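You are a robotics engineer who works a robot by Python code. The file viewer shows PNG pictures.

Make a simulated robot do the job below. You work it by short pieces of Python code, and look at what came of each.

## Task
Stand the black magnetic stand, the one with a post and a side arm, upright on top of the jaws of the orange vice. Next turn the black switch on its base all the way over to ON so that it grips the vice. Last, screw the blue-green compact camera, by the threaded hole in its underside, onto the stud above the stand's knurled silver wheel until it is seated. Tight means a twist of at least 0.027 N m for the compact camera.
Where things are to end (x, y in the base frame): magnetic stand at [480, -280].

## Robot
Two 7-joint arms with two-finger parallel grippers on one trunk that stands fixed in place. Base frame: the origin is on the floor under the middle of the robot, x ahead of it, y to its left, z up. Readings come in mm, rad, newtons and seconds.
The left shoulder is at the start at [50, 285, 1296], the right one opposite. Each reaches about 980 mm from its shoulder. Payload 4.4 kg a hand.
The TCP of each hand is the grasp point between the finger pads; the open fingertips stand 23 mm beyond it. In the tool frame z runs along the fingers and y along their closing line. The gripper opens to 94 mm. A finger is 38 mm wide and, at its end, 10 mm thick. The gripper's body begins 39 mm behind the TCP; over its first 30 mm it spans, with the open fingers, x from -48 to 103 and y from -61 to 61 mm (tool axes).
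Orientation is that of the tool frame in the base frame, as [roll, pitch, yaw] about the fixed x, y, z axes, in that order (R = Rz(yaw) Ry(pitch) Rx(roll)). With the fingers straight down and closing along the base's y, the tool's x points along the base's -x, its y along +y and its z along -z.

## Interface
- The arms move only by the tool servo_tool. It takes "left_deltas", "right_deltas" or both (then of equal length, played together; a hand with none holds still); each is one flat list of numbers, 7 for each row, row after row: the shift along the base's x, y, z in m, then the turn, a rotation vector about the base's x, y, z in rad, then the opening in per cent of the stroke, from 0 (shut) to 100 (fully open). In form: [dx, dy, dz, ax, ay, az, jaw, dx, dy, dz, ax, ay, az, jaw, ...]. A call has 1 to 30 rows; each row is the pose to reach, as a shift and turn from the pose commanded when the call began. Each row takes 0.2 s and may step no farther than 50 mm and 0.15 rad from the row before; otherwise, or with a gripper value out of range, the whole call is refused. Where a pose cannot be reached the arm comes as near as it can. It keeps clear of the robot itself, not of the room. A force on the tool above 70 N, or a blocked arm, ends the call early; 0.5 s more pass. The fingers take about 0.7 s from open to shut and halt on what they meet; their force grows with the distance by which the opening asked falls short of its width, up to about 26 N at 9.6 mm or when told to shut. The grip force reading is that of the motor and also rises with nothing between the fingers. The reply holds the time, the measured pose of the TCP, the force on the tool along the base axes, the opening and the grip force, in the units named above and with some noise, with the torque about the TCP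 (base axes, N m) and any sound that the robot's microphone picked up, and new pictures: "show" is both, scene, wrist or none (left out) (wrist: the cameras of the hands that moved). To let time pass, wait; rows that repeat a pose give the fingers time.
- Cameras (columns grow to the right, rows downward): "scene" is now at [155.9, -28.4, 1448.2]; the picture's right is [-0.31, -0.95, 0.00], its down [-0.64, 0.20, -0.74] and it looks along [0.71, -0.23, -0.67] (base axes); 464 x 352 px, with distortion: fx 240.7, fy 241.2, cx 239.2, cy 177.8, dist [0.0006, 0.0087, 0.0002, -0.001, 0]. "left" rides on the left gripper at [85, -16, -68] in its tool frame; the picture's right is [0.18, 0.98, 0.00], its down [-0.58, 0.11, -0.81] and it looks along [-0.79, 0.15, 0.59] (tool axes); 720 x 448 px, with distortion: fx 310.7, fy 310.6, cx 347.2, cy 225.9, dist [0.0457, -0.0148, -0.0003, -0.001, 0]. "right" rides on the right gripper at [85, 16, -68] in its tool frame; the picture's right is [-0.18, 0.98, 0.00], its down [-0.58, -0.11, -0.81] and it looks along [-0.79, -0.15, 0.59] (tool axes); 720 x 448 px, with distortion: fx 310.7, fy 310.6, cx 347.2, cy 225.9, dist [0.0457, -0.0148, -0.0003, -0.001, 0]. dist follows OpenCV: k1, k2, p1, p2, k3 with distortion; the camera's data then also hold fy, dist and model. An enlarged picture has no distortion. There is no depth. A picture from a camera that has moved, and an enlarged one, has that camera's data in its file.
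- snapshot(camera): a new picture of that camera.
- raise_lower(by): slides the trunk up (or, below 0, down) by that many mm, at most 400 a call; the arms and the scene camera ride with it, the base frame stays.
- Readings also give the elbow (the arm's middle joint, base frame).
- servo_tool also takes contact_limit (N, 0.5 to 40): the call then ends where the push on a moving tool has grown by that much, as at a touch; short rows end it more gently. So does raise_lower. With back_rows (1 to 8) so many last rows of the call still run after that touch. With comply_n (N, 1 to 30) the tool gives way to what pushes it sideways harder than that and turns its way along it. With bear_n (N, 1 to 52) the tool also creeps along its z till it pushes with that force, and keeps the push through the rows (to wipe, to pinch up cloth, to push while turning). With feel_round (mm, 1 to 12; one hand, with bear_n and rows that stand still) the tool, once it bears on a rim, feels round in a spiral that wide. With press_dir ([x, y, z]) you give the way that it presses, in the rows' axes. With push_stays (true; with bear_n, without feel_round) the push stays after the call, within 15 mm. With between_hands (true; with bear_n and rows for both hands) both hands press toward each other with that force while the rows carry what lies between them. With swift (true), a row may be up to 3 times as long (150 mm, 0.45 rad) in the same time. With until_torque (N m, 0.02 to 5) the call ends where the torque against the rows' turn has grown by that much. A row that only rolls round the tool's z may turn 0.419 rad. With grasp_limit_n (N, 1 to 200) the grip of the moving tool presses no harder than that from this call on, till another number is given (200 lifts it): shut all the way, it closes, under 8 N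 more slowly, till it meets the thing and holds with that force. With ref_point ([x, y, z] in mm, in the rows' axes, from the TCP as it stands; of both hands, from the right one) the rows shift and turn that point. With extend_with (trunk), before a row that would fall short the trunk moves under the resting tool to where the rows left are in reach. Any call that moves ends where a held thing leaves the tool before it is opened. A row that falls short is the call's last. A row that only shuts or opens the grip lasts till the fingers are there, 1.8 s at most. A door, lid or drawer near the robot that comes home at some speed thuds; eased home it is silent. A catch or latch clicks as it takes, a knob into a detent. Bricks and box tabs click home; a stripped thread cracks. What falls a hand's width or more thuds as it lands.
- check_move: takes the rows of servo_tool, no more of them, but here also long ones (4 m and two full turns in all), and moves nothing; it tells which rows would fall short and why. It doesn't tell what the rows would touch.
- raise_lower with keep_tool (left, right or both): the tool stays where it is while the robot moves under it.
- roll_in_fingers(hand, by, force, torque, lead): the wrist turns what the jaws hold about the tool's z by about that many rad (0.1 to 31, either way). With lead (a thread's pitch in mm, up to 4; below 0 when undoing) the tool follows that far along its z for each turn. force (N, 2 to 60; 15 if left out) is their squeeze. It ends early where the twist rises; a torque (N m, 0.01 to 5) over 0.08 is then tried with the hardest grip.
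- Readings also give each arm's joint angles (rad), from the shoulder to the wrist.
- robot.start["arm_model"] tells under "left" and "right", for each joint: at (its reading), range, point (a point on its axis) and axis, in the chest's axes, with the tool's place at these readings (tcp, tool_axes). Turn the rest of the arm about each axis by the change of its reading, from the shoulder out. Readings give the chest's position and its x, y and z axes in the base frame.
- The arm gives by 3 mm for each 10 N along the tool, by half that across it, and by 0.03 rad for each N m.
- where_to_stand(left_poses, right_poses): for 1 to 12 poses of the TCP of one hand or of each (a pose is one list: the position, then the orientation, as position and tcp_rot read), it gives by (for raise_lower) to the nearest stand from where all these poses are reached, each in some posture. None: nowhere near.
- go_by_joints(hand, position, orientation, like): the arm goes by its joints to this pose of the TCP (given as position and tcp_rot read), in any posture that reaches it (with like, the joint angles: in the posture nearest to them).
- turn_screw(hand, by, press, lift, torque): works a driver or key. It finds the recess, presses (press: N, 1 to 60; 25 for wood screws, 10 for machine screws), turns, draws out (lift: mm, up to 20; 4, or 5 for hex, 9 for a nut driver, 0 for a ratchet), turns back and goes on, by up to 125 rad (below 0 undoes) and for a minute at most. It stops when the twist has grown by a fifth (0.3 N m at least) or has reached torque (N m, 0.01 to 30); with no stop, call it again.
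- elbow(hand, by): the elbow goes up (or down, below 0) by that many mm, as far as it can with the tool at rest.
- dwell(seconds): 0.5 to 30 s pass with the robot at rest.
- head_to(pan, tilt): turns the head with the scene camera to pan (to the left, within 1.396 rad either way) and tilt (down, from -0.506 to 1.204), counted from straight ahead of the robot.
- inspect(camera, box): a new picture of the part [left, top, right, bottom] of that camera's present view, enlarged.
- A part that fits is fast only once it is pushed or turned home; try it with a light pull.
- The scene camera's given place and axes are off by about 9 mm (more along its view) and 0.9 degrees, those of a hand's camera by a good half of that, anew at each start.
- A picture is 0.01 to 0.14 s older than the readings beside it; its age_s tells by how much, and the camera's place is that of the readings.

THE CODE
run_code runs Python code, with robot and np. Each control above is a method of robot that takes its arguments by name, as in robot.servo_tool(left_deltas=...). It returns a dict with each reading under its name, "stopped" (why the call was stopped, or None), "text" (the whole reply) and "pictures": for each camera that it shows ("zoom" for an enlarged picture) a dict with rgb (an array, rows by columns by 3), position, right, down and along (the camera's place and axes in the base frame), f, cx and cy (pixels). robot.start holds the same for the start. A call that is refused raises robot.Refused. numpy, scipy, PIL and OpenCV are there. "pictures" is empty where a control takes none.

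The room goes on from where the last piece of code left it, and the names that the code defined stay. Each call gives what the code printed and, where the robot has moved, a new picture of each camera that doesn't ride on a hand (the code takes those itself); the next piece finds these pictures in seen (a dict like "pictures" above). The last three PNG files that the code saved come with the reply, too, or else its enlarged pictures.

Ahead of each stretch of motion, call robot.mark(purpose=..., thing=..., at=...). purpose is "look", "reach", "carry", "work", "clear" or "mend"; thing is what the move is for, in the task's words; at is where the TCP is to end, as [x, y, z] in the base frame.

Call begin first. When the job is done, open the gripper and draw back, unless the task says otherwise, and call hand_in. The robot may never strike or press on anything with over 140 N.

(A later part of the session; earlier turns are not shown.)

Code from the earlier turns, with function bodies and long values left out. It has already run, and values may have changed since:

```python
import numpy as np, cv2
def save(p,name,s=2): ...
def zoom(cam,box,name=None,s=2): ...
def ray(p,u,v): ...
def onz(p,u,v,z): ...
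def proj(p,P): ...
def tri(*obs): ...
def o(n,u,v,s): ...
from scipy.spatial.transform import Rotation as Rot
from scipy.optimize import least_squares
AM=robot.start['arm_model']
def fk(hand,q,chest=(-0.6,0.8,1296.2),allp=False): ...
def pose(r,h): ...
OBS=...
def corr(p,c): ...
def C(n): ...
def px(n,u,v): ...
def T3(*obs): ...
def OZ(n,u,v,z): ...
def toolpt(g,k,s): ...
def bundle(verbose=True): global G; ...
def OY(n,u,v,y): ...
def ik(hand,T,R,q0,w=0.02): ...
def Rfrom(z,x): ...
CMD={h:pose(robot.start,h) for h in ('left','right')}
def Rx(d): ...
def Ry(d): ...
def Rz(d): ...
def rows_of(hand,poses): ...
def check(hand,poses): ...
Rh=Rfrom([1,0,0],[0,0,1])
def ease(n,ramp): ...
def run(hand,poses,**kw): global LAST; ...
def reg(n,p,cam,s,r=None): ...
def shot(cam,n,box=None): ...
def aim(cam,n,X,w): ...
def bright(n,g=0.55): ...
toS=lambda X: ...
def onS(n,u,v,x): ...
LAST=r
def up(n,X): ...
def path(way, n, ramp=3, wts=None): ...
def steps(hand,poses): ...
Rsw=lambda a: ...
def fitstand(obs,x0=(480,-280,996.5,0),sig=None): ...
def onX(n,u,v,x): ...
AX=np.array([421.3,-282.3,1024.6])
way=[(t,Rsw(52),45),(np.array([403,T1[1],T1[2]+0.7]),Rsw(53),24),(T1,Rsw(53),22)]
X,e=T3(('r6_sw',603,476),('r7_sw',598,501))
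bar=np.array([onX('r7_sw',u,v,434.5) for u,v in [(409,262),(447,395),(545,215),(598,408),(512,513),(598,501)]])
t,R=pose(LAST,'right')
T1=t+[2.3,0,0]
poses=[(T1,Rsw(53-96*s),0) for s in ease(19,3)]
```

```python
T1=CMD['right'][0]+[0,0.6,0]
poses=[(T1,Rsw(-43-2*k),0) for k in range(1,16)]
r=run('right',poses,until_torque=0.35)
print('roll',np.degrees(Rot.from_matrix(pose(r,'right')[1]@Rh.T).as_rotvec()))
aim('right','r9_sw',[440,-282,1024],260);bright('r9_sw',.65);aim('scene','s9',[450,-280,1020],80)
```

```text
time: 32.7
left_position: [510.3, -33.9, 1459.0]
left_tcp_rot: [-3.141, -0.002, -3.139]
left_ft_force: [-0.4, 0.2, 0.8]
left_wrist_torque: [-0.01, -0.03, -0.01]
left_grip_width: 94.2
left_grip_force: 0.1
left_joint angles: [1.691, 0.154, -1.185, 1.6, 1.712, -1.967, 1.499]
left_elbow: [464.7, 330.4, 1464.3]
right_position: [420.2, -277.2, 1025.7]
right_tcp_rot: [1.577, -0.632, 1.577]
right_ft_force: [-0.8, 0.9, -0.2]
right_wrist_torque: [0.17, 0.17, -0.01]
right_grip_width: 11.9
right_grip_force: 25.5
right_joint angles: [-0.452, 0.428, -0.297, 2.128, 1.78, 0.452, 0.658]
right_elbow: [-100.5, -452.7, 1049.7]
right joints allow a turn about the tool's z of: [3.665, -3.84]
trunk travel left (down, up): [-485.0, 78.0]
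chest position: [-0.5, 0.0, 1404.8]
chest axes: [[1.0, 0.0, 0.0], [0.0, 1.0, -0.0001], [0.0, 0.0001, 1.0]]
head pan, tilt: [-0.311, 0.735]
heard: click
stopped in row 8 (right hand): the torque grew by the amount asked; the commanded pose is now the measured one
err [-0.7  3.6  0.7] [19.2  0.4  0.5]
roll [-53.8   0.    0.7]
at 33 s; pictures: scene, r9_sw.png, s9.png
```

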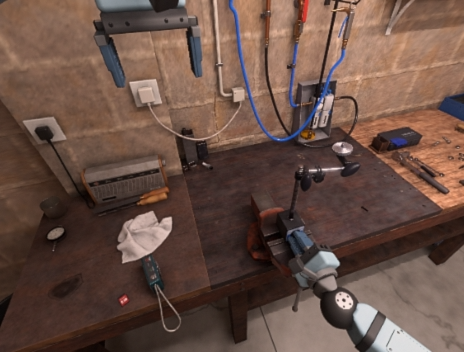

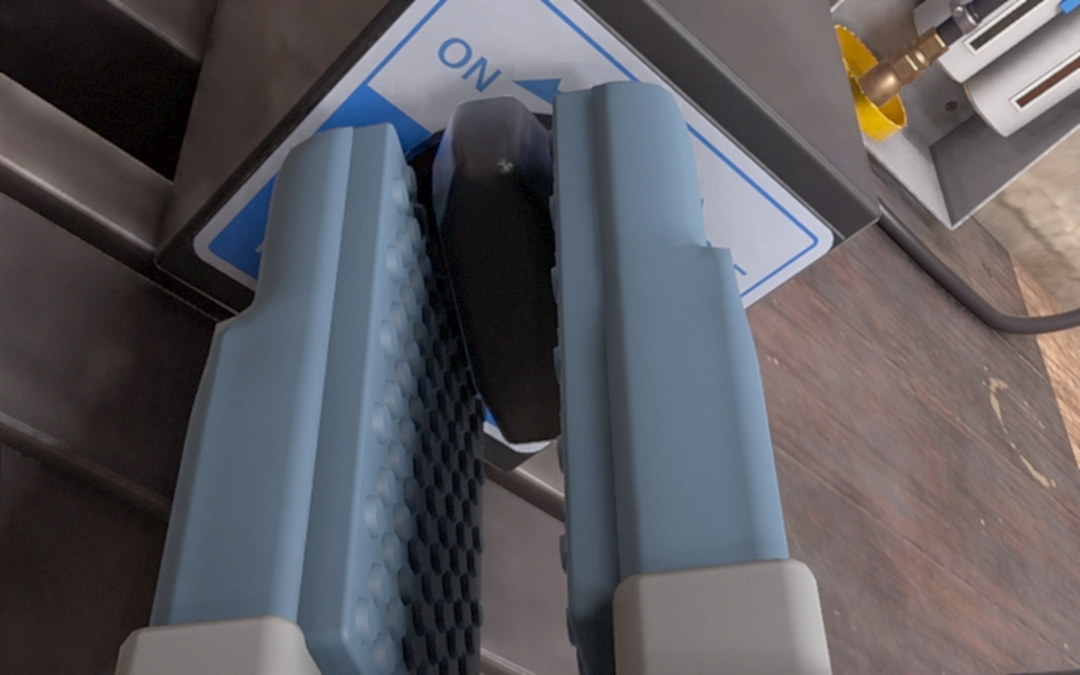

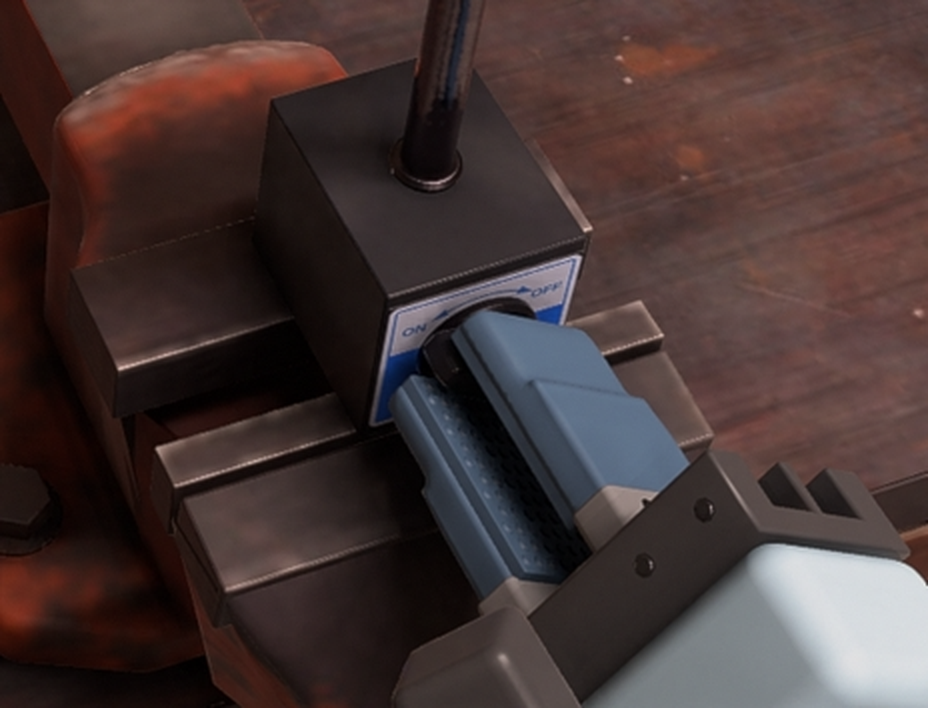

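```python
aim('scene','s9_cam',[535,110,895],70);bright('s9_cam',.7)
aim('scene','s9_stud',[506,-402,1235],78)
pts=dict(rec=[('s_cam',345,150),('r4_cam',295,145),('l_cloth',633,44)],onoff=[('s_cam',384,271),('r4_cam',232,289)],photo=[('s_cam',412,357),('r4_cam',181,400)],
 labNL=[('s_cam',378,432),('r4_cam',113,474)],labNR=[('s_cam',480,385),('r4_cam',214,446)],labFR=[('s_cam',389,98),('r4_cam',362,93),('l_cloth',585,89)],labFL=[('s_cam',296,134),('l_cloth',664,86)],
 screw1=[('s_cam',509,495),('r4_cam',334,521)],screw2=[('s_cam',419,489)],ring=[('s_cam',452,462),('r4_cam',192,512)])
Q={}
for k,ob in pts.items():
    if len(ob)>1: X,e=T3(*ob);Q[k]=X;print(k,X,e)
```

```text
rec [567.1 117.6 926.3] [0.5, 0.3, 0.5]
onoff [533.1 110.4 926.2] [0.4, 0.4]
photo [509.5 104.9 926.9] [0.1, 0.1]
labNL [495.5 112.2 925.8] [0.4, 0.4]
labNR [500.2  92.6 924.7] [0.3, 0.3]
labFR [579.8 109.3 924.9] [0.9, 0.5, 0.4]
labFL [574.9 129.  926.1] [0.9, 0.9]
screw1 [493.8  95.5 893.2] [0.4, 0.4]
ring [490.1 100.7 916.4] [0.4, 0.4]
at 33 s; pictures: s9_cam.png, s9_stud.png
```

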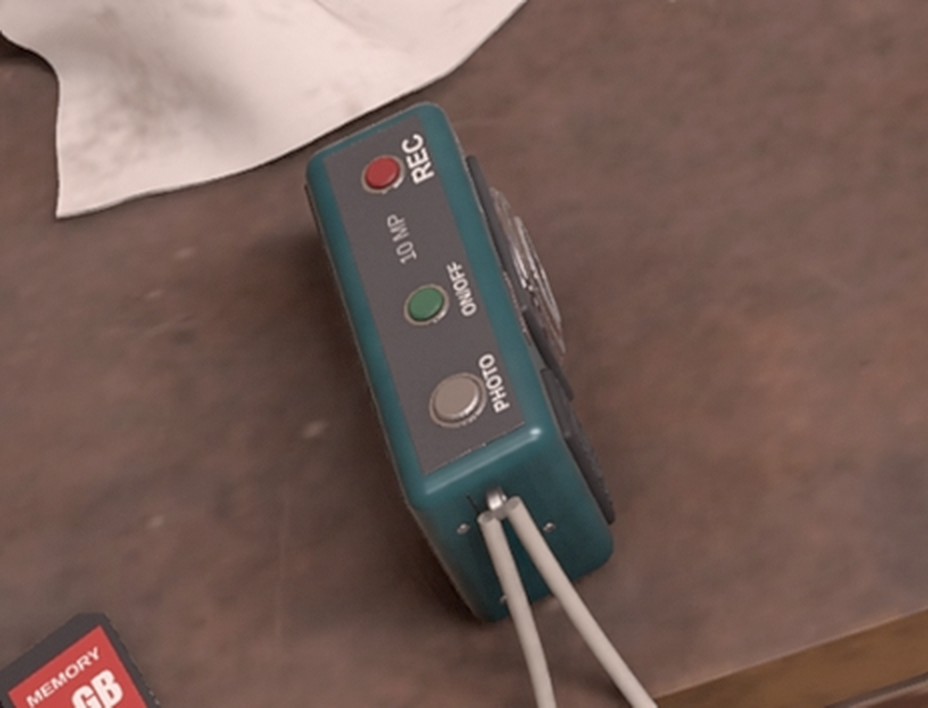

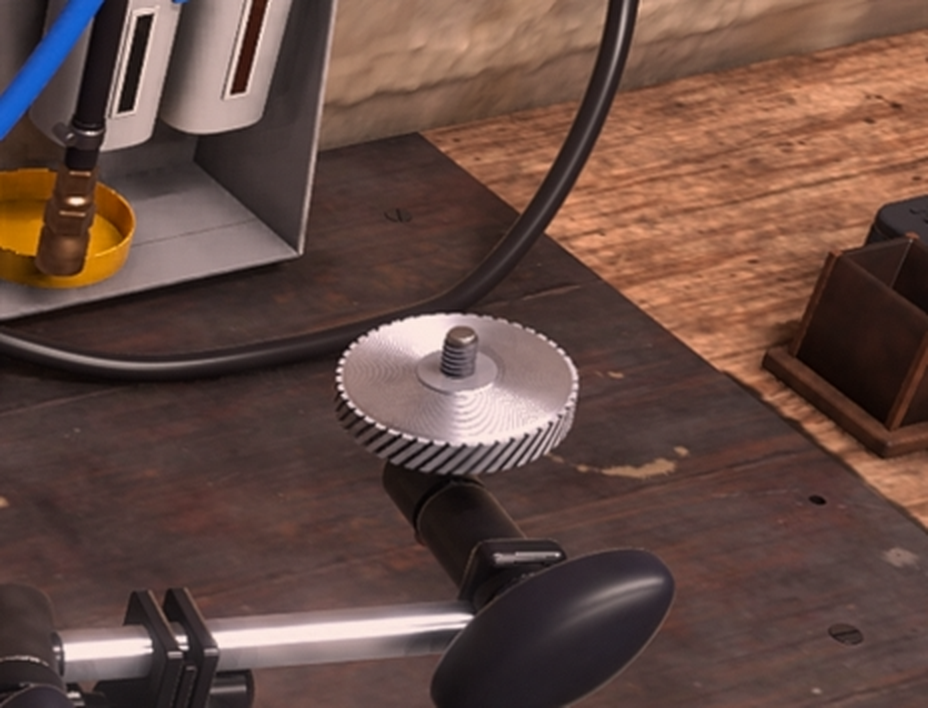

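```python
OC=(Q['labNL']+Q['labNR']+Q['labFR']+Q['labFL'])/4
exC=(Q['labFR']+Q['labFL']-Q['labNL']-Q['labNR']);yawC=np.degrees(np.arctan2(exC[1],exC[0]));RC=Rz(yawC);print(OC,yawC)
toC=lambda X:RC.T@(X-OC)
def onC(n,u,v,ax,val):
    o_,d=ray(C(n),*px(n,u,v));o_=toC(o_);d=RC.T@d;return o_+d*(val-o_[ax])/d[ax]
for k in Q: print(k,toC(Q[k]))
for k,ob in dict(plateTF=[('r4_cam',426,139),('s_cam',443,140),('s9_cam',476,156)],plateBN=[('r4_cam',526,372),('s_cam',541,382),('s9_cam',572,397)],gripBN=[('r4_cam',481,506),('s_cam',579,495),('s9_cam',615,520)],plateTN=[('r4_cam',360,305),('s9_cam',531,307)]).items():
    X,e=T3(*ob);print(k,toC(X),e)
for y in (-14.5,-17,-20):
    print(y,{k:onC('r4_cam',*uv,1,y) for k,uv in dict(lensC=(488,251),lensTop=(392,245),lensN=(480,343),lensF=(462,167),flashT=(318,304),gripT=(315,415),bot=(545,350)).items()})
for k,(n,u,v) in dict(back1=('s9_cam',345,320),back2=('s9_cam',390,450),l1=('l_cloth',686,50)).items(): print(k,onC(n,u,v,2,-3))
print('bottom near',onC('s9_cam',550,598,0,-45),onC('r4_cam',440,553,0,-45))
print('stud',T3(('s9_stud',461,333),('s4t',630,131)) if 0 else '', OZ('s9_stud',461,333,996.5+242.8),OZ('s9_stud',457,371,996.5+234))
print('wheel dia',np.linalg.norm(OZ('s9_stud',336,381,1230.5)-OZ('s9_stud',579,381,1230.5)))
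aim('scene','s9_strap',[440,90,880],110)
```

```text
[537.6 110.7 925.4] 11.888266000256808
rec [30.3  0.6  0.9]
onoff [-4.5  0.5  0.8]
photo [-28.7   0.1   1.5]
labNL [-40.9  10.1   0.4]
labNR [-40.4 -10.1  -0.7]
labFR [ 41.  -10.1  -0.5]
labFL [40.3 10.1  0.7]
screw1 [-46.   -5.9 -32.2]
ring [-48.6  -0.1  -9. ]
plateTF [ 32.8 -17.  -12.3] [0.3, 0.3, 0.0]
plateBN [ -8.1 -16.8 -54.1] [0.3, 0.3, 0.6]
gripBN [-39.7 -16.8 -53.6] [0.1, 0.2, 0.3]
plateTN [ -8.5 -17.6 -11.6] [0.3, 0.3]
-14.5 {'lensC': array([ 16.3, -14.5, -37.4]), 'lensTop': array([  8.6, -14.5, -15.6]), 'lensN': array([ -4.6, -14.5, -42.9]), 'lensF': array([ 32.5, -14.5, -24.4]), 'flashT': array([ -9.4, -14.5,  -5.5]), 'gripT': array([-31. , -14.5, -13.5]), 'bot': array([ -0.5, -14.5, -59.3])}
-17 {'lensC': array([ 14.7, -17. , -35.3]), 'lensTop': array([  7. , -17. , -13.7]), 'lensN': array([ -6.1, -17. , -40.8]), 'lensF': array([ 30.7, -17. , -22.4]), 'flashT': array([-10.8, -17. ,  -3.6]), 'gripT': array([-32.2, -17. , -11.6]), 'bot': array([ -2. , -17. , -57.1])}
-20 {'lensC': array([ 12.7, -20. , -32.8]), 'lensTop': array([  5.1, -20. , -11.4]), 'lensN': array([ -7.9, -20. , -38.3]), 'lensF': array([ 28.7, -20. , -20. ]), 'flashT': array([-12.6, -20. ,  -1.4]), 'gripT': array([-33.8, -20. ,  -9.3]), 'bot': array([ -3.8, -20. , -54.4])}
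back1 [ 2.9 16.5 -3. ]
back2 [-29.9  15.4  -3. ]
l1 [33.4 15.8 -3. ]
bottom near [-45.    0.8 -60.3] [-45.   -2.9 -59.9]
stud  [ 510.4 -402.5 1239.3] [ 509.7 -403.8 1230.5]
wheel dia 46.84881773868145
at 33 s; pictures: s9_strap.png
```

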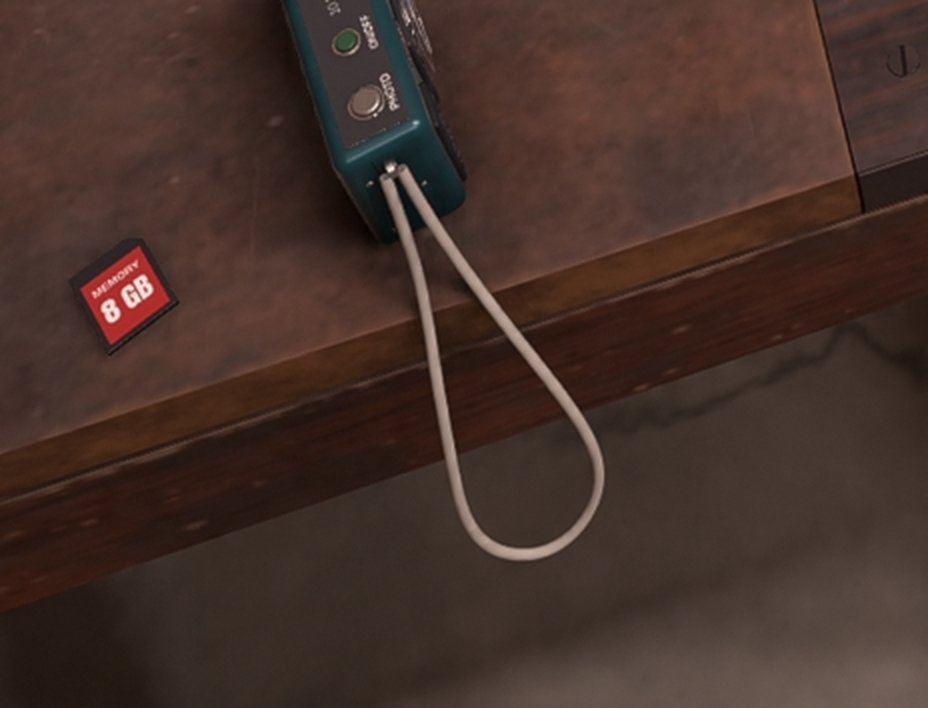

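```python
OBS.update({
'2arrR':[('r6_sw',495,144),('r7_sw',433,51),('s9',533,291)],
'2arrL':[('r6_sw',393,336),('r8_sw',479,82),('r9_sw',511,81),('s9',430,319),('s6',444,364)],
'2ON':[('r6_sw',391,368),('r8_sw',434,74),('r9_sw',469,65),('s6',429,371),('s9',414,330)],
'2blueL':[('r6_sw',433,426),('r8_sw',339,111),('r9_sw',366,85),('s6',401,394),('s9',390,357)],
'2tFR':[('r8_sw',889,155),('r9_sw',879,215),('s9',588,235),('s6',584,289)],
'2bFL':[('r6_sw',648,523),('r8_sw',187,307),('r9_sw',155,260),('s6',385,466)],
'2bFR':[('r6_sw',902,206),('r7_sw',1019,130),('r9_sw',509,472)],
'onoff':[('s_cam',384,271),('r4_cam',232,289),('s9_cam',425,302)],
'photo':[('s_cam',412,357),('r4_cam',181,400),('s9_cam',456,398)],
'labNL':[('s_cam',378,432),('r4_cam',113,474),('s9_cam',424,474)],
'labNR':[('s_cam',480,385),('r4_cam',214,446),('s9_cam',526,425)],
'labFR':[('s_cam',389,98),('r4_cam',362,93),('l_cloth',585,89)],
})
OBS['rec']+=[('s_cam',345,150),('r4_cam',295,145),('s9_cam',382,172)]
OBS['cloth1']+=[('s9_cam',57,217),('r4',72,409)];OBS['cloth2']+=[('r4',265,282)];OBS['cloth3']+=[('r4',242,256)]
OBS['vice BL']+=[('s6',125,317),('s4',213,407)];OBS['vice FR']+=[('s6',588,278)]
OBS['plateBR']=[('s_vice',778,221),('s6',631,343),('r6',733,22)]
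OBS['plateFR']=[('s_vice',803,257),('s6',651,375),('r6',745,34)]
del OBS['sw tip'],OBS['sw tail']
bundle()
```

```text
cost 39.25131315353951 g [ 25.4  21.6  39.4 -48.6  18.3  47.7  22.1]
scene [ 10.8   7.7 -10.1] [0.08, -0.46, 1.26]
left [0.4 1.  4. ] [0.34, 0.19, -0.16]
right [ 0.3  4.3 -0.4] [0.08, -0.64, 0.5]
top FL [ 695.  -454.9  915.1] [0.4, 0.4, 0.2, 0.1]
top FR [ 688.4 -503.5  914.6] [0.2, 0.3, 0.1]
top BL [ 753.2 -463.4  915.5] [0.2, 0.1, 0.1, 0.1]
top BR [ 746.7 -512.3  914.9] [0.3, 0.2]
bot FL [ 694.4 -454.6  861.9] [0.6, 0.1, 0.5, 0.1]
bot FR [ 686.8 -503.2  862.5] [0.1, 0.1, 0.1]
bot BL [ 753.6 -463.9  861.5] [0.3, 0.3]
post top [ 721.1 -484.1 1092.9] [0.1, 0.1]
stud top [ 729.1 -607.4 1105. ] [0.2, 0.2]
wheel ctr [ 728.4 -608.6 1096.5] [0.6, 0.5]
arm end [ 678.3 -618.9 1068. ] [0.6, 0.5]
knob1 [ 693.9 -482.  1067.7] [0.4, 0.3]
knob2 [ 675.  -586.9 1076.5] [0.2, 0.2]
vice FR [ 487.7 -335.7  995.8] [0.3, 0.7, 0.6]
vice BR [ 517.7 -335.8  996.2] [0.1, 0.1]
vice BL [ 517.9 -209.3  997.1] [0.3, 0.4, 0.4, 0.4]
slide R [ 683.9 -301.8  960.3] [0.0, 0.2, 1.8]
slide L [ 684.7 -243.6  958.9] [0.0, 0.1]
cloth1 [621.3 205.7 866.3] [0.5, 0.1, 0.3, 0.7]
cloth2 [743.6  38.6 880.9] [0.2, 0.3, 1.6, 0.9]
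cloth3 [811.8 103.3 864.4] [0.1, 0.1, 0.3, 0.8]
rec [567.7 118.  925.7] [0.6, 0.2, 0.3, 0.1, 0.2]
spot1 [ 908.9 -593.6  861.7] [0.5, 0.2, 0.5, 0.6]
spot2 [ 914.7 -578.8  862.3] [0.0, 0.2, 0.3, 0.1]
2arrR [ 451.8 -292.5 1036.8] [0.9, 0.7, 0.2]
2arrL [ 452.4 -267.2 1036.1] [0.1, 0.5, 0.5, 0.7, 0.7]
2ON [ 452.3 -263.3 1034.8] [0.2, 0.5, 0.4, 0.3, 0.3]
2blueL [ 452.5 -257.7 1026.8] [0.2, 0.4, 0.3, 0.9, 0.9]
2tFR [ 453.5 -305.  1049.3] [0.6, 0.5, 0.4, 0.9]
2bFL [ 453.4 -254.8  994.8] [0.2, 0.7, 0.6, 1.6]
2bFR [ 453.4 -304.5  994.5] [0.7, 1.3, 0.2]
onoff [533.9 110.8 925.6] [0.2, 0.0, 0.2]
photo [510.3 105.6 926.1] [0.3, 0.3, 0.2]
labNL [496.4 112.9 925.1] [0.3, 0.1, 0.4]
labNR [500.9  93.  924. ] [0.0, 0.0, 0.1]
labFR [580.4 109.6 924.6] [0.7, 0.3, 0.3]
plateBR [ 466.7 -337.5  993.3] [0.4, 0.2, 0.2]
plateFR [ 456.8 -338.   992.6] [0.1, 0.7, 0.9]
[('s21', 's_lhand', 0.2), ('s11', 's_lhand', 0.3), ('s1-1', 's_lhand', 0.2), ('s2-1', 's_lhand', 0.3), ('tip1', 's_lhand', 0.3), ('tip-1', 's_lhand', 0.4), ('s21', 's_rhand', 0.3), ('s11', 's_rhand', 0.2), ('tip-1', 's_rhand', 0.2), ('tipf-1', 's_rhand', 0.8), ('s2-1', 'R0', 0.3), ('s1-1', 'R0', 0.3), ('s11', 'R0', 0.1), ('s21', 'R0', 0.3), ('tip-1', 'R0', 0.4), ('tip1', 'R0', 0.8), ('tipf-1', 'R0', 0.8), ('tipf1', 'R0', 0.8), ('s2-1', 'L0', 0.2), ('s1-1', 'L0', 0.1), ('s11', 'L0', 0.2), ('s21', 'L0', 0.4), ('tip-1', 'L0', 0.4), ('tip1', 'L0', 0.9), ('tipf-1', 'L0', 0.9), ('tipf1', 'L0', 0.2)]
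at 33 s; pictures: none, as the robot has not moved
```

```python
OC=np.array([538.2,111.2,924.6]);yawC=11.9;RC=Rz(yawC)
OS2=np.array([482,-280,996.3])
def segd(a,b,X):
    u=np.clip((X-a)@(b-a)/((b-a)@(b-a)),0,1);return np.linalg.norm(a+u*(b-a)-X)
STP=[OS2+np.array(p) for p in [(0,0,30),(0,0,100),(0,0,160),(0,0,225),(-27,-2,195),(-27,-2,215),(-10,-60,200),(-30,-109,214),(-22,-140,206),(26,-122,236)]]
def sim(poses,q=None,every=2,hand='right'):
    q=np.array(LAST[hand+'_joint angles'] if q is None else q,float);ch=np.array(LAST['chest position'])
    for i,(T,R,j) in enumerate(poses):
        lo,hi=np.array(AM[hand]['range']).T;q0=q.copy()
        def f(q):
            t,r=fk(hand,q,ch);m=np.minimum(q-lo,hi-q)
            return np.concatenate([(t-T)/100,Rot.from_matrix(r@R.T).as_rotvec(),0.02*(q-q0),0.006*np.maximum(0,0.6-m)])
        s=least_squares(f,np.clip(q0,lo+1e-3,hi-1e-3),bounds=(lo,hi));q=s.x
        t,r,pts=fk(hand,q,ch,True);sh,el,wr=pts[1],pts[3],pts[5]
        d=min(min(segd(sh,el,X),segd(el,wr,X)) for X in STP);dh=min(min(segd(wr,t,X),np.linalg.norm(t+r@[85,16,-68]-X)) for X in STP)
        if i%every==every-1 or i==len(poses)-1: print(i,T.round(),q.round(2).tolist(),'el',el.round(),'arm-stand',round(d),'hand-stand',round(dh),'e',round(np.linalg.norm(s.fun[:6]),3))
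    return q
Rd=lambda az:Rfrom([0,0,-1],[np.cos(np.radians(az)),np.sin(np.radians(az)),0])
t,R=pose(LAST,'right');CMD['right']=(t,R)
tb=t+[-26,0,2]
for az in (11.9,191.9):
    Re=Rd(az);vv=Rot.from_matrix(Re@R.T).as_rotvec()
    mid=lambda s:Rot.from_rotvec(vv*s).as_matrix()@R
    way=[(t,R,22),(tb,R,22),([400,-190,1065],mid(.2),50),([470,-20,1050],mid(.65),60),(OC+[0,0,65],Re,60)]
    poses=path(way,26,3);print(az,np.linalg.norm(vv),steps('right',poses),check('right',poses));sim(poses,every=3)
```

```text
11.9 1.6978789588910557 (np.float64(26.9), np.float64(0.098)) right hand would fall short: row 19, 20, 21, 22, 23, 24, 25, 26 (row 19: the arm would meet the robot's body; short by 13.0 mm and 0.052 rad; another posture of the arm reaches the last pose; with extend_with the robot looks for a place from which the rows are in reach)
2 [ 394. -275. 1031.] [-0.52, 0.43, -0.3, 2.18, 1.75, 0.47, 0.66] el [-124. -456. 1062.] arm-stand 250 hand-stand 88 e 0.0
5 [ 398. -213. 1061.] [-0.38, 0.39, -0.5, 2.3, 2.24, 0.82, 0.18] el [ -79. -436. 1034.] arm-stand 248 hand-stand 113 e 0.0
8 [ 408. -154. 1064.] [-0.27, 0.2, -0.59, 2.29, 2.39, 1.11, -0.01] el [ -43. -357. 1001.] arm-stand 248 hand-stand 150 e 0.0
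11 [ 429. -101. 1060.] [-0.16, -0.01, -0.62, 2.2, 2.46, 1.36, -0.09] el [  -1. -270.  988.] arm-stand 256 hand-stand 190 e 0.0
14 [ 456.  -48. 1054.] [-0.05, -0.2, -0.59, 2.05, 2.5, 1.56, -0.1] el [  44. -192.  995.] arm-stand 274 hand-stand 235 e 0.0
17 [ 481.    3. 1045.] [0.04, -0.36, -0.53, 1.86, 2.53, 1.7, -0.06] el [  84. -127. 1017.] arm-stand 298 hand-stand 284 e 0.0
20 [ 507.   54. 1024.] [0.2, -0.4, -0.51, 1.63, 2.7, 1.82, 0.13] el [ 142. -112. 1033.] arm-stand 308 hand-stand 335 e 0.0
23 [531.  99. 997.] [0.34, -0.4, -0.54, 1.39, 2.86, 1.83, 0.33] el [ 194. -111. 1050.] arm-stand 303 hand-stand 381 e 0.088
25 [538. 111. 990.] [0.36, -0.4, -0.56, 1.34, 2.86, 1.8, 0.39] el [ 201. -111. 1053.] arm-stand 303 hand-stand 393 e 0.169
191.9 2.622467958952998 (np.float64(26.5), np.float64(0.151)) right hand would fall short: row 13, 14, 15, 16, 17, 18, 19, 20, 21, 22, 23, 24, 25, 26 (row 13: joint 3, 5 at its end (1 is at the shoulder); short by 8.0 mm and 0.052 rad; another posture of the arm reaches the last pose; with extend_with the robot looks for a place from which the rows are in reach)
2 [ 394. -273. 1032.] [-0.52, 0.45, -0.31, 2.19, 1.76, 0.46, 0.64] el [-122. -462. 1064.] arm-stand 250 hand-stand 88 e 0.0
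5 [ 398. -207. 1062.] [-0.27, 0.71, -0.61, 2.29, 2.28, 0.61, 0.06] el [ -23. -549. 1086.] arm-stand 237 hand-stand 116 e 0.0
8 [ 409. -151. 1064.] [0.08, 0.8, -0.92, 2.31, 2.7, 0.74, -0.36] el [  85. -575. 1102.] arm-stand 206 hand-stand 152 e 0.0
11 [ 430.  -98. 1060.] [1.39, 0.67, -2.22, 2.25, 2.86, 0.99, 0.21] el [ 382. -532. 1331.] arm-stand 105 hand-stand 173 e 0.007
14 [ 457.  -47. 1054.] [1.78, 0.26, -2.57, 2.12, 2.86, 0.73, 0.55] el [ 453. -383. 1472.] arm-stand 90 hand-stand 157 e 0.13
17 [ 481.    3. 1045.] [1.85, 0.1, -2.57, 1.93, 2.86, 0.3, 0.55] el [ 457. -314. 1503.] arm-stand 129 hand-stand 187 e 0.236
20 [ 507.   54. 1024.] [1.69, 0.04, -2.29, 1.69, 1.37, -0.6, 1.85] el [ 468. -288. 1443.] arm-stand 162 hand-stand 293 e 0.0
23 [531.  99. 997.] [1.56, -0.09, -2.2, 1.39, 1.67, -0.89, 1.31] el [ 466. -233. 1389.] arm-stand 164 hand-stand 372 e 0.0
25 [538. 111. 990.] [1.52, -0.13, -2.17, 1.3, 1.69, -0.98, 1.19] el [ 463. -215. 1371.] arm-stand 161 hand-stand 392 e 0.0
at 33 s; pictures: scene
```

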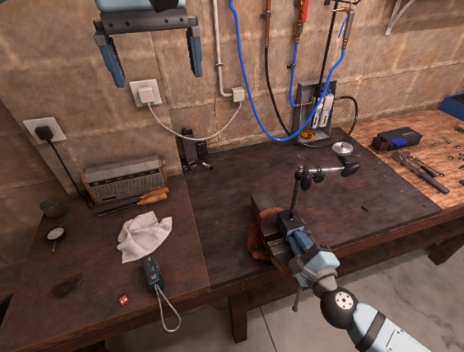

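```python
print('model check');sim([(np.array([420.7,-281.3,1024.9]),Rsw(53-96*s),0) for s in ease(19,3)],q=[-0.518,0.037,-0.033,2.122,2.098,0.054,1.984],every=100)
Re=Rd(191.9);vv=Rot.from_matrix(Re@R.T).as_rotvec();print(vv.round(2).tolist())
mid=lambda s:Rot.from_rotvec(vv*s).as_matrix()@R
for nm,way in dict(
 a=[(t,R,22),(tb,R,22),([380,-250,1120],mid(.3),50),([385,-190,1220],mid(.7),60),([450,-50,1200],mid(.95),60),([520,80,1080],Re,60),(OC+[0,0,65],Re,60)],
 b=[(t,R,22),(tb,R,22),([375,-270,1110],mid(.4),50),([380,-220,1190],mid(.85),60),([440,-80,1180],mid(1),60),([520,80,1080],Re,60),(OC+[0,0,65],Re,60)],
 c=[(t,R,22),(tb,R,22),([375,-265,1080],mid(.4),50),([380,-200,1130],mid(.85),60),([440,-70,1130],mid(1),60),([520,80,1050],Re,60),(OC+[0,0,65],Re,60)]).items():
    poses=path(way,30,2);print(nm,steps('right',poses),check('right',poses));sim(poses,every=3)
```

```text
model check
18 [ 421. -281. 1025.] [-0.47, 0.38, -0.26, 2.13, 1.77, 0.41, 0.83] el [-110. -436. 1046.] arm-stand 223 hand-stand 61 e 0.0
[-1.79, 0.68, 1.79]
a (np.float64(41.3), np.float64(0.178)) right hand would fall short: row 9, 10, 11, 12, 13, 14, 15, 16, 17, 18, 19, 20, 21, 22, 23, 24, 25, 26, 27, 28, 29, 30 (row 9: joint 4, 5 at its end (1 is at the shoulder); short by 9.0 mm and 0.052 rad; another posture of the arm reaches the last pose; with extend_with the robot looks for a place from which the rows are in reach)
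2 [ 388. -275. 1039.] [-0.53, 0.49, -0.31, 2.22, 1.81, 0.46, 0.6] el [-123. -478. 1073.] arm-stand 257 hand-stand 95 e 0.0
5 [ 381. -260. 1093.] [-0.33, 0.97, -0.52, 2.4, 2.39, 0.6, 0.1] el [ -15. -626. 1168.] arm-stand 235 hand-stand 103 e 0.0
8 [ 380. -242. 1143.] [0.54, 1.32, -1.27, 2.51, 2.86, 0.63, -0.16] el [ 117. -687. 1304.] arm-stand 199 hand-stand 97 e 0.045
11 [ 382. -221. 1193.] [1.96, 1.19, -2.57, 2.51, 2.86, 0.41, -0.0] el [ 209. -671. 1453.] arm-stand 170 hand-stand 90 e 0.265
14 [ 385. -193. 1220.] [2.06, 1.06, -2.57, 2.51, 2.86, 0.34, -0.07] el [ 247. -646. 1490.] arm-stand 161 hand-stand 108 e 0.509
17 [ 406. -135. 1215.] [2.15, 0.61, -2.31, 2.36, 1.46, -0.72, 1.77] el [ 352. -513. 1588.] arm-stand 203 hand-stand 152 e 0.0
20 [ 447.  -56. 1201.] [2.04, 0.34, -2.17, 2.09, 1.74, -0.9, 1.47] el [ 413. -409. 1576.] arm-stand 236 hand-stand 224 e 0.0
23 [ 490.   25. 1150.] [1.88, 0.12, -2.14, 1.79, 1.79, -0.98, 1.34] el [ 452. -317. 1523.] arm-stand 237 hand-stand 304 e 0.0
26 [ 525.   89. 1062.] [1.68, -0.06, -2.16, 1.48, 1.76, -0.99, 1.25] el [ 467. -244. 1439.] arm-stand 203 hand-stand 371 e 0.0
29 [538. 111. 990.] [1.52, -0.13, -2.18, 1.3, 1.7, -0.98, 1.19] el [ 463. -214. 1373.] arm-stand 163 hand-stand 392 e 0.0
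b (np.float64(43.2), np.float64(0.198)) right hand would fall short: row 11, 12, 13, 14, 15, 16, 17, 18, 19, 20, 21, 22, 23, 24, 25, 26, 27, 28, 29, 30 (row 11: joint 3, 4, 5 at its end (1 is at the shoulder); short by 15.0 mm and 0.175 rad; another posture of the arm reaches the last pose; with extend_with the robot looks for a place from which the rows are in reach)
2 [ 387. -277. 1037.] [-0.54, 0.49, -0.3, 2.21, 1.79, 0.46, 0.62] el [-125. -477. 1074.] arm-stand 258 hand-stand 96 e 0.0
5 [ 377. -274. 1074.] [-0.4, 0.98, -0.48, 2.36, 2.31, 0.54, 0.18] el [ -28. -629. 1176.] arm-stand 246 hand-stand 107 e 0.0
8 [ 375. -269. 1113.] [0.61, 1.39, -1.39, 2.47, 2.86, 0.54, -0.21] el [ 106. -695. 1330.] arm-stand 196 hand-stand 109 e 0.007
11 [ 376. -258. 1152.] [1.84, 1.3, -2.57, 2.51, 2.86, 0.49, -0.27] el [ 172. -687. 1421.] arm-stand 181 hand-stand 95 e 0.283
14 [ 378. -236. 1184.] [1.92, 1.23, -2.57, 2.51, 2.86, 0.41, -0.46] el [ 198. -677. 1440.] arm-stand 173 hand-stand 94 e 0.65
17 [ 389. -192. 1189.] [2.23, 0.63, -2.49, 2.39, 1.53, -0.71, 1.52] el [ 334. -521. 1605.] arm-stand 170 hand-stand 109 e 0.0
20 [ 436.  -89. 1181.] [2.08, 0.32, -2.28, 2.12, 1.78, -0.89, 1.34] el [ 408. -402. 1591.] arm-stand 220 hand-stand 194 e 0.0
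23 [ 485.   12. 1142.] [1.92, 0.1, -2.2, 1.81, 1.83, -0.93, 1.31] el [ 448. -311. 1538.] arm-stand 239 hand-stand 292 e 0.0
26 [ 524.   88. 1066.] [1.72, -0.08, -2.2, 1.49, 1.81, -0.96, 1.24] el [ 464. -237. 1454.] arm-stand 216 hand-stand 369 e 0.0
29 [538. 111. 990.] [1.55, -0.15, -2.22, 1.3, 1.74, -0.95, 1.19] el [ 462. -207. 1382.] arm-stand 174 hand-stand 392 e 0.0
c (np.float64(40.4), np.float64(0.192)) right hand would fall short: row 12, 13, 14, 15, 16, 17, 18, 19, 20, 21, 22, 23, 24, 25, 26, 27, 28, 29, 30 (row 12: joint 3, 5 at its end (1 is at the shoulder); short by 11.0 mm and 0.157 rad; another posture of the arm reaches the last pose; with extend_with the robot looks for a place from which the rows are in reach)
2 [ 387. -277. 1034.] [-0.54, 0.48, -0.3, 2.2, 1.77, 0.45, 0.64] el [-126. -473. 1073.] arm-stand 257 hand-stand 95 e 0.0
5 [ 377. -272. 1057.] [-0.42, 0.91, -0.47, 2.32, 2.23, 0.51, 0.22] el [ -42. -612. 1157.] arm-stand 254 hand-stand 109 e 0.0
8 [ 375. -265. 1080.] [0.08, 1.28, -0.9, 2.41, 2.86, 0.51, -0.33] el [  73. -683. 1271.] arm-stand 206 hand-stand 109 e 0.001
11 [ 376. -251. 1103.] [1.75, 1.18, -2.57, 2.45, 2.86, 0.53, -0.19] el [ 219. -670. 1419.] arm-stand 174 hand-stand 111 e 0.126
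14 [ 378. -226. 1124.] [1.8, 1.1, -2.57, 2.45, 2.86, 0.48, -0.39] el [ 248. -655. 1433.] arm-stand 165 hand-stand 116 e 0.461
17 [ 383. -188. 1130.] [1.86, 0.93, -2.57, 2.38, 2.86, 0.29, -0.38] el [ 305. -614. 1464.] arm-stand 120 hand-stand 104 e 0.692
20 [ 425. -101. 1130.] [2.0, 0.31, -2.35, 2.14, 1.62, -0.81, 1.46] el [ 422. -400. 1561.] arm-stand 181 hand-stand 183 e 0.0
23 [ 472.   -7. 1113.] [1.88, 0.13, -2.23, 1.86, 1.74, -0.9, 1.36] el [ 452. -323. 1520.] arm-stand 211 hand-stand 273 e 0.0
26 [ 519.   78. 1052.] [1.69, -0.05, -2.2, 1.51, 1.76, -0.95, 1.26] el [ 467. -247. 1442.] arm-stand 200 hand-stand 360 e 0.0
29 [538. 111. 990.] [1.53, -0.14, -2.2, 1.3, 1.72, -0.97, 1.19] el [ 462. -211. 1377.] arm-stand 167 hand-stand 392 e 0.0
at 33 s; pictures: scene
```

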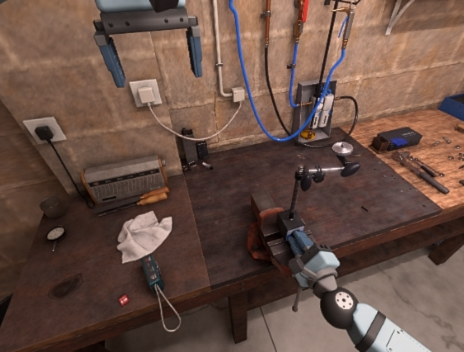

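```python
import time
_m=AM['right'];_ax=np.array(_m['axis']);_ax/=np.linalg.norm(_ax,axis=1)[:,None];_pt=np.array(_m['point']);_at=np.array(_m['at']);LO,HI=np.array(_m['range']).T
_K=[np.array([[0,-a[2],a[1]],[a[2],0,-a[0]],[-a[1],a[0],0]]) for a in _ax];_K2=[k@k for k in _K];_tcp=np.array(_m['tcp']);_ta=np.array(_m['tool_axes']).T;I3=np.eye(3)
def fkj(q,ch):
    R=I3;t=np.array(ch,float);ps=np.empty((7,3));As=np.empty((7,3))
    for i in range(7):
        ps[i]=R@_pt[i]+t;As[i]=R@_ax[i];d=q[i]-_at[i];Ri=I3+np.sin(d)*_K[i]+(1-np.cos(d))*_K2[i]
        R=R@Ri;t=ps[i]-R@_pt[i]
    T=R@_tcp+t;J=np.vstack([np.cross(As,T-ps).T/1000,As.T]);return T,R@_ta,ps,J
def track(poses,q,ch):
    out=[];q=np.array(q,float)
    for T,R,j in poses:
        for it in range(3):
            t_,r_,ps,J=fkj(q,ch);E=R@r_.T;e=np.concatenate([(T-t_)/1000,0.5*np.array([E[2,1]-E[1,2],E[0,2]-E[2,0],E[1,0]-E[0,1]])])
            q=q+J.T@np.linalg.solve(J@J.T+1e-5*np.eye(6),e)
        out.append((q.copy(),ps,t_,r_))
    return out
STa=np.array(STP+[np.array(p) for p in [(440,-215,985),(440,-330,985),(500,-215,985),(370,-273,945)]])
def segds(a,b,Xs):
    u=np.clip((Xs-a)@(b-a)/((b-a)@(b-a)),0,1);return np.linalg.norm(a+u[:,None]*(b-a)-Xs,axis=1).min()
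ch=np.array(LAST['chest position']);qn=np.array(LAST['right_joint angles'])
Tpc=OC+[0,0,62]
def mk(x):
    way=[(t,R,22),(tb,R,22)]
    for k,(Tv,s) in enumerate([([385,-215,1075],.25),([410,-120,1130],.6),([480,20,1110],.88)]):
        way.append((np.array(Tv)+x[6*k:6*k+3]*60,Rot.from_rotvec(x[6*k+3:6*k+6]*0.3).as_matrix()@Rz([40,25,8][k])@mid(s*[.6,.85,.95][k]),[40,55,60][k]))
    way.append((Tpc,Re,60));return path(way,30,2)
def cost(x,v=False):
    ps=mk(x);o=track(ps+[(OC+[0,0,13],Re,0)],qn,ch);c=0;pq=qn;pT=t;pR=R
    for i,(q,p,T,r) in enumerate(o):
        m=np.minimum(q-LO,HI-q).min();d=min(segds(p[1],p[3],STa),segds(p[3],p[5],STa));dh=min(segds(p[5],T,STa),np.linalg.norm(STa-(T+r@[85,16,-68]),axis=1).min()+30)
        c+=40*max(0,0.2-m)**2+(max(0,165-d)/40)**2+(i>3)*(max(0,115-dh)/30)**2+4*np.sum((q-pq)**2)+(np.linalg.norm(T-pT)/60)**2+8*(3-np.trace(r@pR.T))+(max(0,p[3][1]+300)/50)**2*(p[3][0]<300)
        pq=q;pT=T;pR=r
        if v and i%2==0: print(i,T.round(),r[:,2].round(2).tolist(),q.round(2).tolist(),p[3].round(),round(d),round(dh))
    return c
rng=np.random.default_rng(0);mu=np.zeros(18);sg=np.ones(18)*.7;t00=time.time();best=(cost(mu),mu)
while time.time()-t00<40:
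    X=mu+sg*rng.standard_normal((50,18));cs=np.array([cost(x) for x in X]);el=X[np.argsort(cs)[:10]]
    if cs.min()<best[0]: best=(cs.min(),X[cs.argmin()])
    mu=el.mean(0);sg=0.7*sg+0.3*el.std(0)+0.005
print(best[0],sg.mean());cost(best[1],True);poses=mk(best[1]);print(steps('right',poses),check('right',poses))
```

```text
11.17551979746153 0.332653512095458
0 [ 407. -277. 1026.] [1.0, 0.01, -0.01] [-0.49, 0.43, -0.3, 2.15, 1.75, 0.46, 0.68] [-113. -454. 1056.] 149 75
2 [ 380. -274. 1036.] [1.0, 0.05, 0.01] [-0.56, 0.46, -0.29, 2.2, 1.66, 0.44, 0.73] [-135. -467. 1074.] 177 91
4 [ 363. -257. 1058.] [0.97, 0.26, 0.04] [-0.58, 0.6, -0.32, 2.26, 1.51, 0.35, 0.8] [-127. -515. 1100.] 197 114
6 [ 355. -233. 1076.] [0.87, 0.49, 0.03] [-0.53, 0.75, -0.37, 2.3, 1.4, 0.23, 0.82] [ -92. -566. 1125.] 204 126
8 [ 355. -208. 1077.] [0.76, 0.64, -0.03] [-0.46, 0.78, -0.39, 2.3, 1.39, 0.04, 0.73] [ -69. -574. 1123.] 199 125
10 [ 360. -176. 1073.] [0.64, 0.76, -0.12] [-0.4, 0.67, -0.36, 2.29, 1.28, -0.27, 0.7] [ -62. -540. 1090.] 188 125
12 [ 368. -138. 1066.] [0.5, 0.84, -0.23] [-0.26, 0.64, -0.44, 2.27, 1.15, -0.49, 0.73] [ -20. -527. 1068.] 179 132
14 [ 378. -100. 1059.] [0.37, 0.86, -0.34] [-0.1, 0.59, -0.55, 2.23, 1.05, -0.68, 0.75] [  30. -510. 1050.] 162 141
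16 [ 388.  -63. 1053.] [0.27, 0.85, -0.45] [0.03, 0.53, -0.65, 2.18, 0.96, -0.85, 0.76] [  78. -485. 1036.] 152 152
18 [ 399.  -24. 1047.] [0.2, 0.78, -0.6] [0.16, 0.43, -0.75, 2.13, 0.82, -1.06, 0.84] [ 127. -447. 1025.] 163 166
20 [ 414.   16. 1041.] [0.14, 0.65, -0.75] [0.3, 0.31, -0.85, 2.04, 0.71, -1.29, 0.94] [ 181. -399. 1022.] 169 206
22 [ 432.   51. 1034.] [0.09, 0.48, -0.87] [0.43, 0.2, -0.93, 1.92, 0.65, -1.49, 1.0] [ 232. -352. 1032.] 153 257
24 [ 455.   76. 1023.] [0.05, 0.32, -0.95] [0.53, 0.11, -1.0, 1.76, 0.64, -1.62, 1.0] [ 272. -313. 1049.] 142 288
26 [ 493.   96. 1007.] [0.02, 0.16, -0.99] [0.64, 0.02, -1.04, 1.55, 0.63, -1.69, 0.95] [ 309. -275. 1074.] 143 311
28 [530. 109. 990.] [0.0, 0.03, -1.0] [0.73, -0.06, -1.08, 1.34, 0.62, -1.72, 0.89] [ 335. -241. 1099.] 146 326
30 [538. 111. 938.] [-0.0, 0.0, -1.0] [0.71, -0.09, -1.12, 1.2, 0.6, -1.62, 0.84] [ 329. -230. 1096.] 141 328
(np.float64(25.6), np.float64(0.159)) every row is in reach
at 33 s; pictures: scene
```

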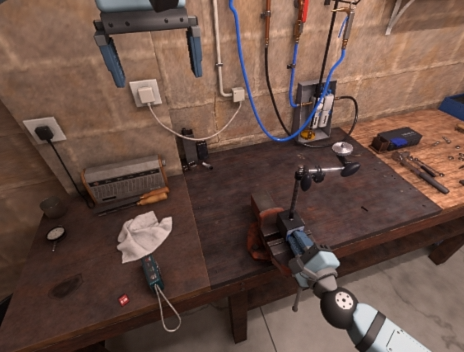

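```python
xapp=best[1].copy();app2=mk(xapp)
Tgc=OC+[0,0,13];qpick=track(app2+[(Tgc,Re,0)],qn,ch)[-1][0]
STUD=np.array([509.5,-402.5,1239.3]);SCAM=np.array([156,-28,1558.])
HELD=np.array([[0,0,75],[45,0,75],[-45,0,75],[110,0,55],[165,0,71],[85,16,-68],[0,55,-50],[0,-55,-50],[0,0,0]],float)
LH=np.array([[510,-85,1440],[510,15,1440],[510,-85,1510],[425,-50,1526],[510,-35,1570],[510,-35,1620.]])
def mk2(x,az_end=15):
    zl=np.array([-0.35,0.85,-0.3])+x[0:3]*0.2;zl/=np.linalg.norm(zl)
    Tl=np.array([440,-270,1365.])+x[3:6]*40
    tilt=Rot.from_rotvec(np.cross([0,0,-1],zl)/np.linalg.norm(np.cross([0,0,-1],zl))*np.arccos(-zl[2]))
    Rl=tilt.as_matrix()@Rd(191.9+90+x[6]*40)
    vl=Rot.from_matrix(Rl@Re.T).as_rotvec()
    w1=[(Tgc,Re,0),(Tgc+[0,0,50],Re,0),
        (np.array([480,30,1130.])+x[7:10]*50,Rot.from_rotvec(x[10:13]*.25).as_matrix()@Rot.from_rotvec(vl*.35).as_matrix()@Re,0),
        (np.array([430,-130,1290.])+x[13:16]*50,Rot.from_rotvec(x[16:19]*.25).as_matrix()@Rot.from_rotvec(vl*.75).as_matrix()@Re,0),(Tl,Rl,0)]
    Rend=Rd(az_end);ve=Rot.from_matrix(Rend@Rl.T).as_rotvec()
    Th=STUD+[0,0,90]
    w2=[(Tl,Rl,0),((Tl+Th)/2+[0,0,25]+x[19:22]*30,Rot.from_rotvec(x[22:25]*.2).as_matrix()@Rot.from_rotvec(ve*.6).as_matrix()@Rl,0),(Th,Rend,0)]
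    return path(w1,28,3),path(w2,18,3)
def cost2(x,v=False):
    p1,p2=mk2(x);o=track(p1+p2,qpick,ch);c=0;pq=qpick;pT=Tgc;pR=Re
    Tl,Rl,_=p1[-1];U=Tl+75*Rl[:,2];dv=(SCAM-U)/np.linalg.norm(SCAM-U);c+=(max(0,0.55-dv@Rl[:,2])/0.03)**2
    if v: print('look',U,dv@Rl[:,2])
    for i,(q,p,T,r) in enumerate(o):
        m=np.minimum(q-LO,HI-q).min();d=min(segds(p[1],p[3],STa),segds(p[3],p[5],STa));H=T+HELD@r.T
        dh=np.linalg.norm(H[:,None]-STa[None],axis=2).min();dl=min(np.linalg.norm(H[:,None]-LH[None],axis=2).min(),segds(p[3],p[5],LH)-30,segds(p[5],T,LH)-30)
        c+=40*max(0,0.2-m)**2+(max(0,150-d)/30)**2+(i<38)*(max(0,75-dh)/20)**2+(max(0,110-dl)/20)**2+4*np.sum((q-pq)**2)+(np.linalg.norm(T-pT)/60)**2+8*(3-np.trace(r@pR.T))
        pq=q;pT=T;pR=r
        if v and i%3==0: print(i,T.round(),r[:,2].round(2).tolist(),q.round(2).tolist(),p[3].round(),round(d),round(dh),round(dl))
    return c
def cem(cost,n,T,mu=None,s0=.7):
    mu=np.zeros(n) if mu is None else mu;sg=np.ones(n)*s0;t00=time.time();best=(cost(mu),mu)
    while time.time()-t00<T:
        X=mu+sg*rng.standard_normal((40,n));cs=np.array([cost(x) for x in X]);el=X[np.argsort(cs)[:8]]
        if cs.min()<best[0]: best=(cs.min(),X[cs.argmin()])
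        mu=el.mean(0);sg=0.75*sg+0.25*el.std(0)+0.005
    return best
b2=cem(cost2,25,55);print(b2[0]);cost2(b2[1],True)
p1,p2=mk2(b2[1])
print(check('right',app2[2::3]+[(Tgc,Re,0)]+p1[2::3]+[p1[-1]]+p2[2::3]))
```

```text
18.183365912005186
look [ 381.9 -170.5 1380.9] 0.577081693482587
0 [538. 111. 951.] [-0.0, 0.0, -1.0] [0.72, -0.08, -1.11, 1.23, 0.6, -1.65, 0.85] [ 332. -232. 1098.] 143 277 302
3 [ 529.  110. 1000.] [0.06, 0.03, -1.0] [0.74, -0.05, -1.1, 1.38, 0.6, -1.71, 0.87] [ 338. -247. 1101.] 144 280 260
6 [ 466.  100. 1013.] [0.39, 0.29, -0.88] [0.65, 0.15, -1.25, 1.77, 0.35, -1.43, 0.83] [ 307. -327. 1075.] 149 263 277
9 [ 407.   83. 1026.] [0.57, 0.61, -0.56] [0.57, 0.35, -1.4, 2.0, -0.03, -0.98, 0.77] [ 269. -411. 1069.] 164 243 349
12 [ 385.   52. 1077.] [0.52, 0.8, -0.29] [0.58, 0.52, -1.42, 2.14, -0.22, -0.64, 0.71] [ 257. -475. 1092.] 187 218 349
15 [ 368.   -3. 1172.] [0.38, 0.93, -0.04] [0.65, 0.72, -1.36, 2.31, -0.3, -0.32, 0.69] [ 251. -548. 1146.] 166 193 269
18 [ 358.  -69. 1270.] [0.16, 0.98, 0.1] [0.8, 0.95, -1.27, 2.43, -0.26, 0.03, 0.71] [ 239. -616. 1229.] 139 166 190
21 [ 359. -132. 1334.] [-0.05, 1.0, 0.06] [1.01, 1.16, -1.23, 2.42, -0.23, 0.41, 0.78] [ 211. -662. 1312.] 144 110 160
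24 [ 390. -201. 1378.] [-0.29, 0.95, -0.08] [1.18, 1.23, -1.17, 2.24, -0.27, 0.91, 0.8] [ 198. -675. 1352.] 180 105 144
27 [ 411. -238. 1395.] [-0.39, 0.9, -0.18] [1.24, 1.22, -1.14, 2.12, -0.31, 1.16, 0.78] [ 205. -673. 1361.] 194 132 135
30 [ 431. -242. 1400.] [-0.34, 0.88, -0.33] [1.32, 1.19, -1.14, 2.08, -0.46, 1.2, 0.8] [ 218. -669. 1370.] 219 158 132
33 [ 465. -259. 1405.] [-0.21, 0.78, -0.59] [1.43, 1.16, -1.16, 2.02, -0.73, 1.3, 0.81] [ 233. -663. 1387.] 256 157 141
36 [ 486. -283. 1405.] [-0.08, 0.63, -0.78] [1.52, 1.15, -1.18, 2.0, -0.95, 1.41, 0.82] [ 238. -661. 1403.] 281 133 173
39 [ 500. -321. 1388.] [-0.01, 0.41, -0.91] [1.57, 1.15, -1.23, 1.99, -1.15, 1.56, 0.76] [ 237. -661. 1411.] 286 100 208
42 [ 508. -373. 1352.] [0.01, 0.15, -0.99] [1.57, 1.18, -1.3, 1.98, -1.36, 1.71, 0.61] [ 228. -665. 1411.] 270 60 244
45 [ 509. -403. 1329.] [0.0, 0.0, -1.0] [1.57, 1.19, -1.34, 1.98, -1.48, 1.78, 0.54] [ 222. -669. 1409.] 253 22 272
every row is in reach
at 33 s; pictures: scene
```

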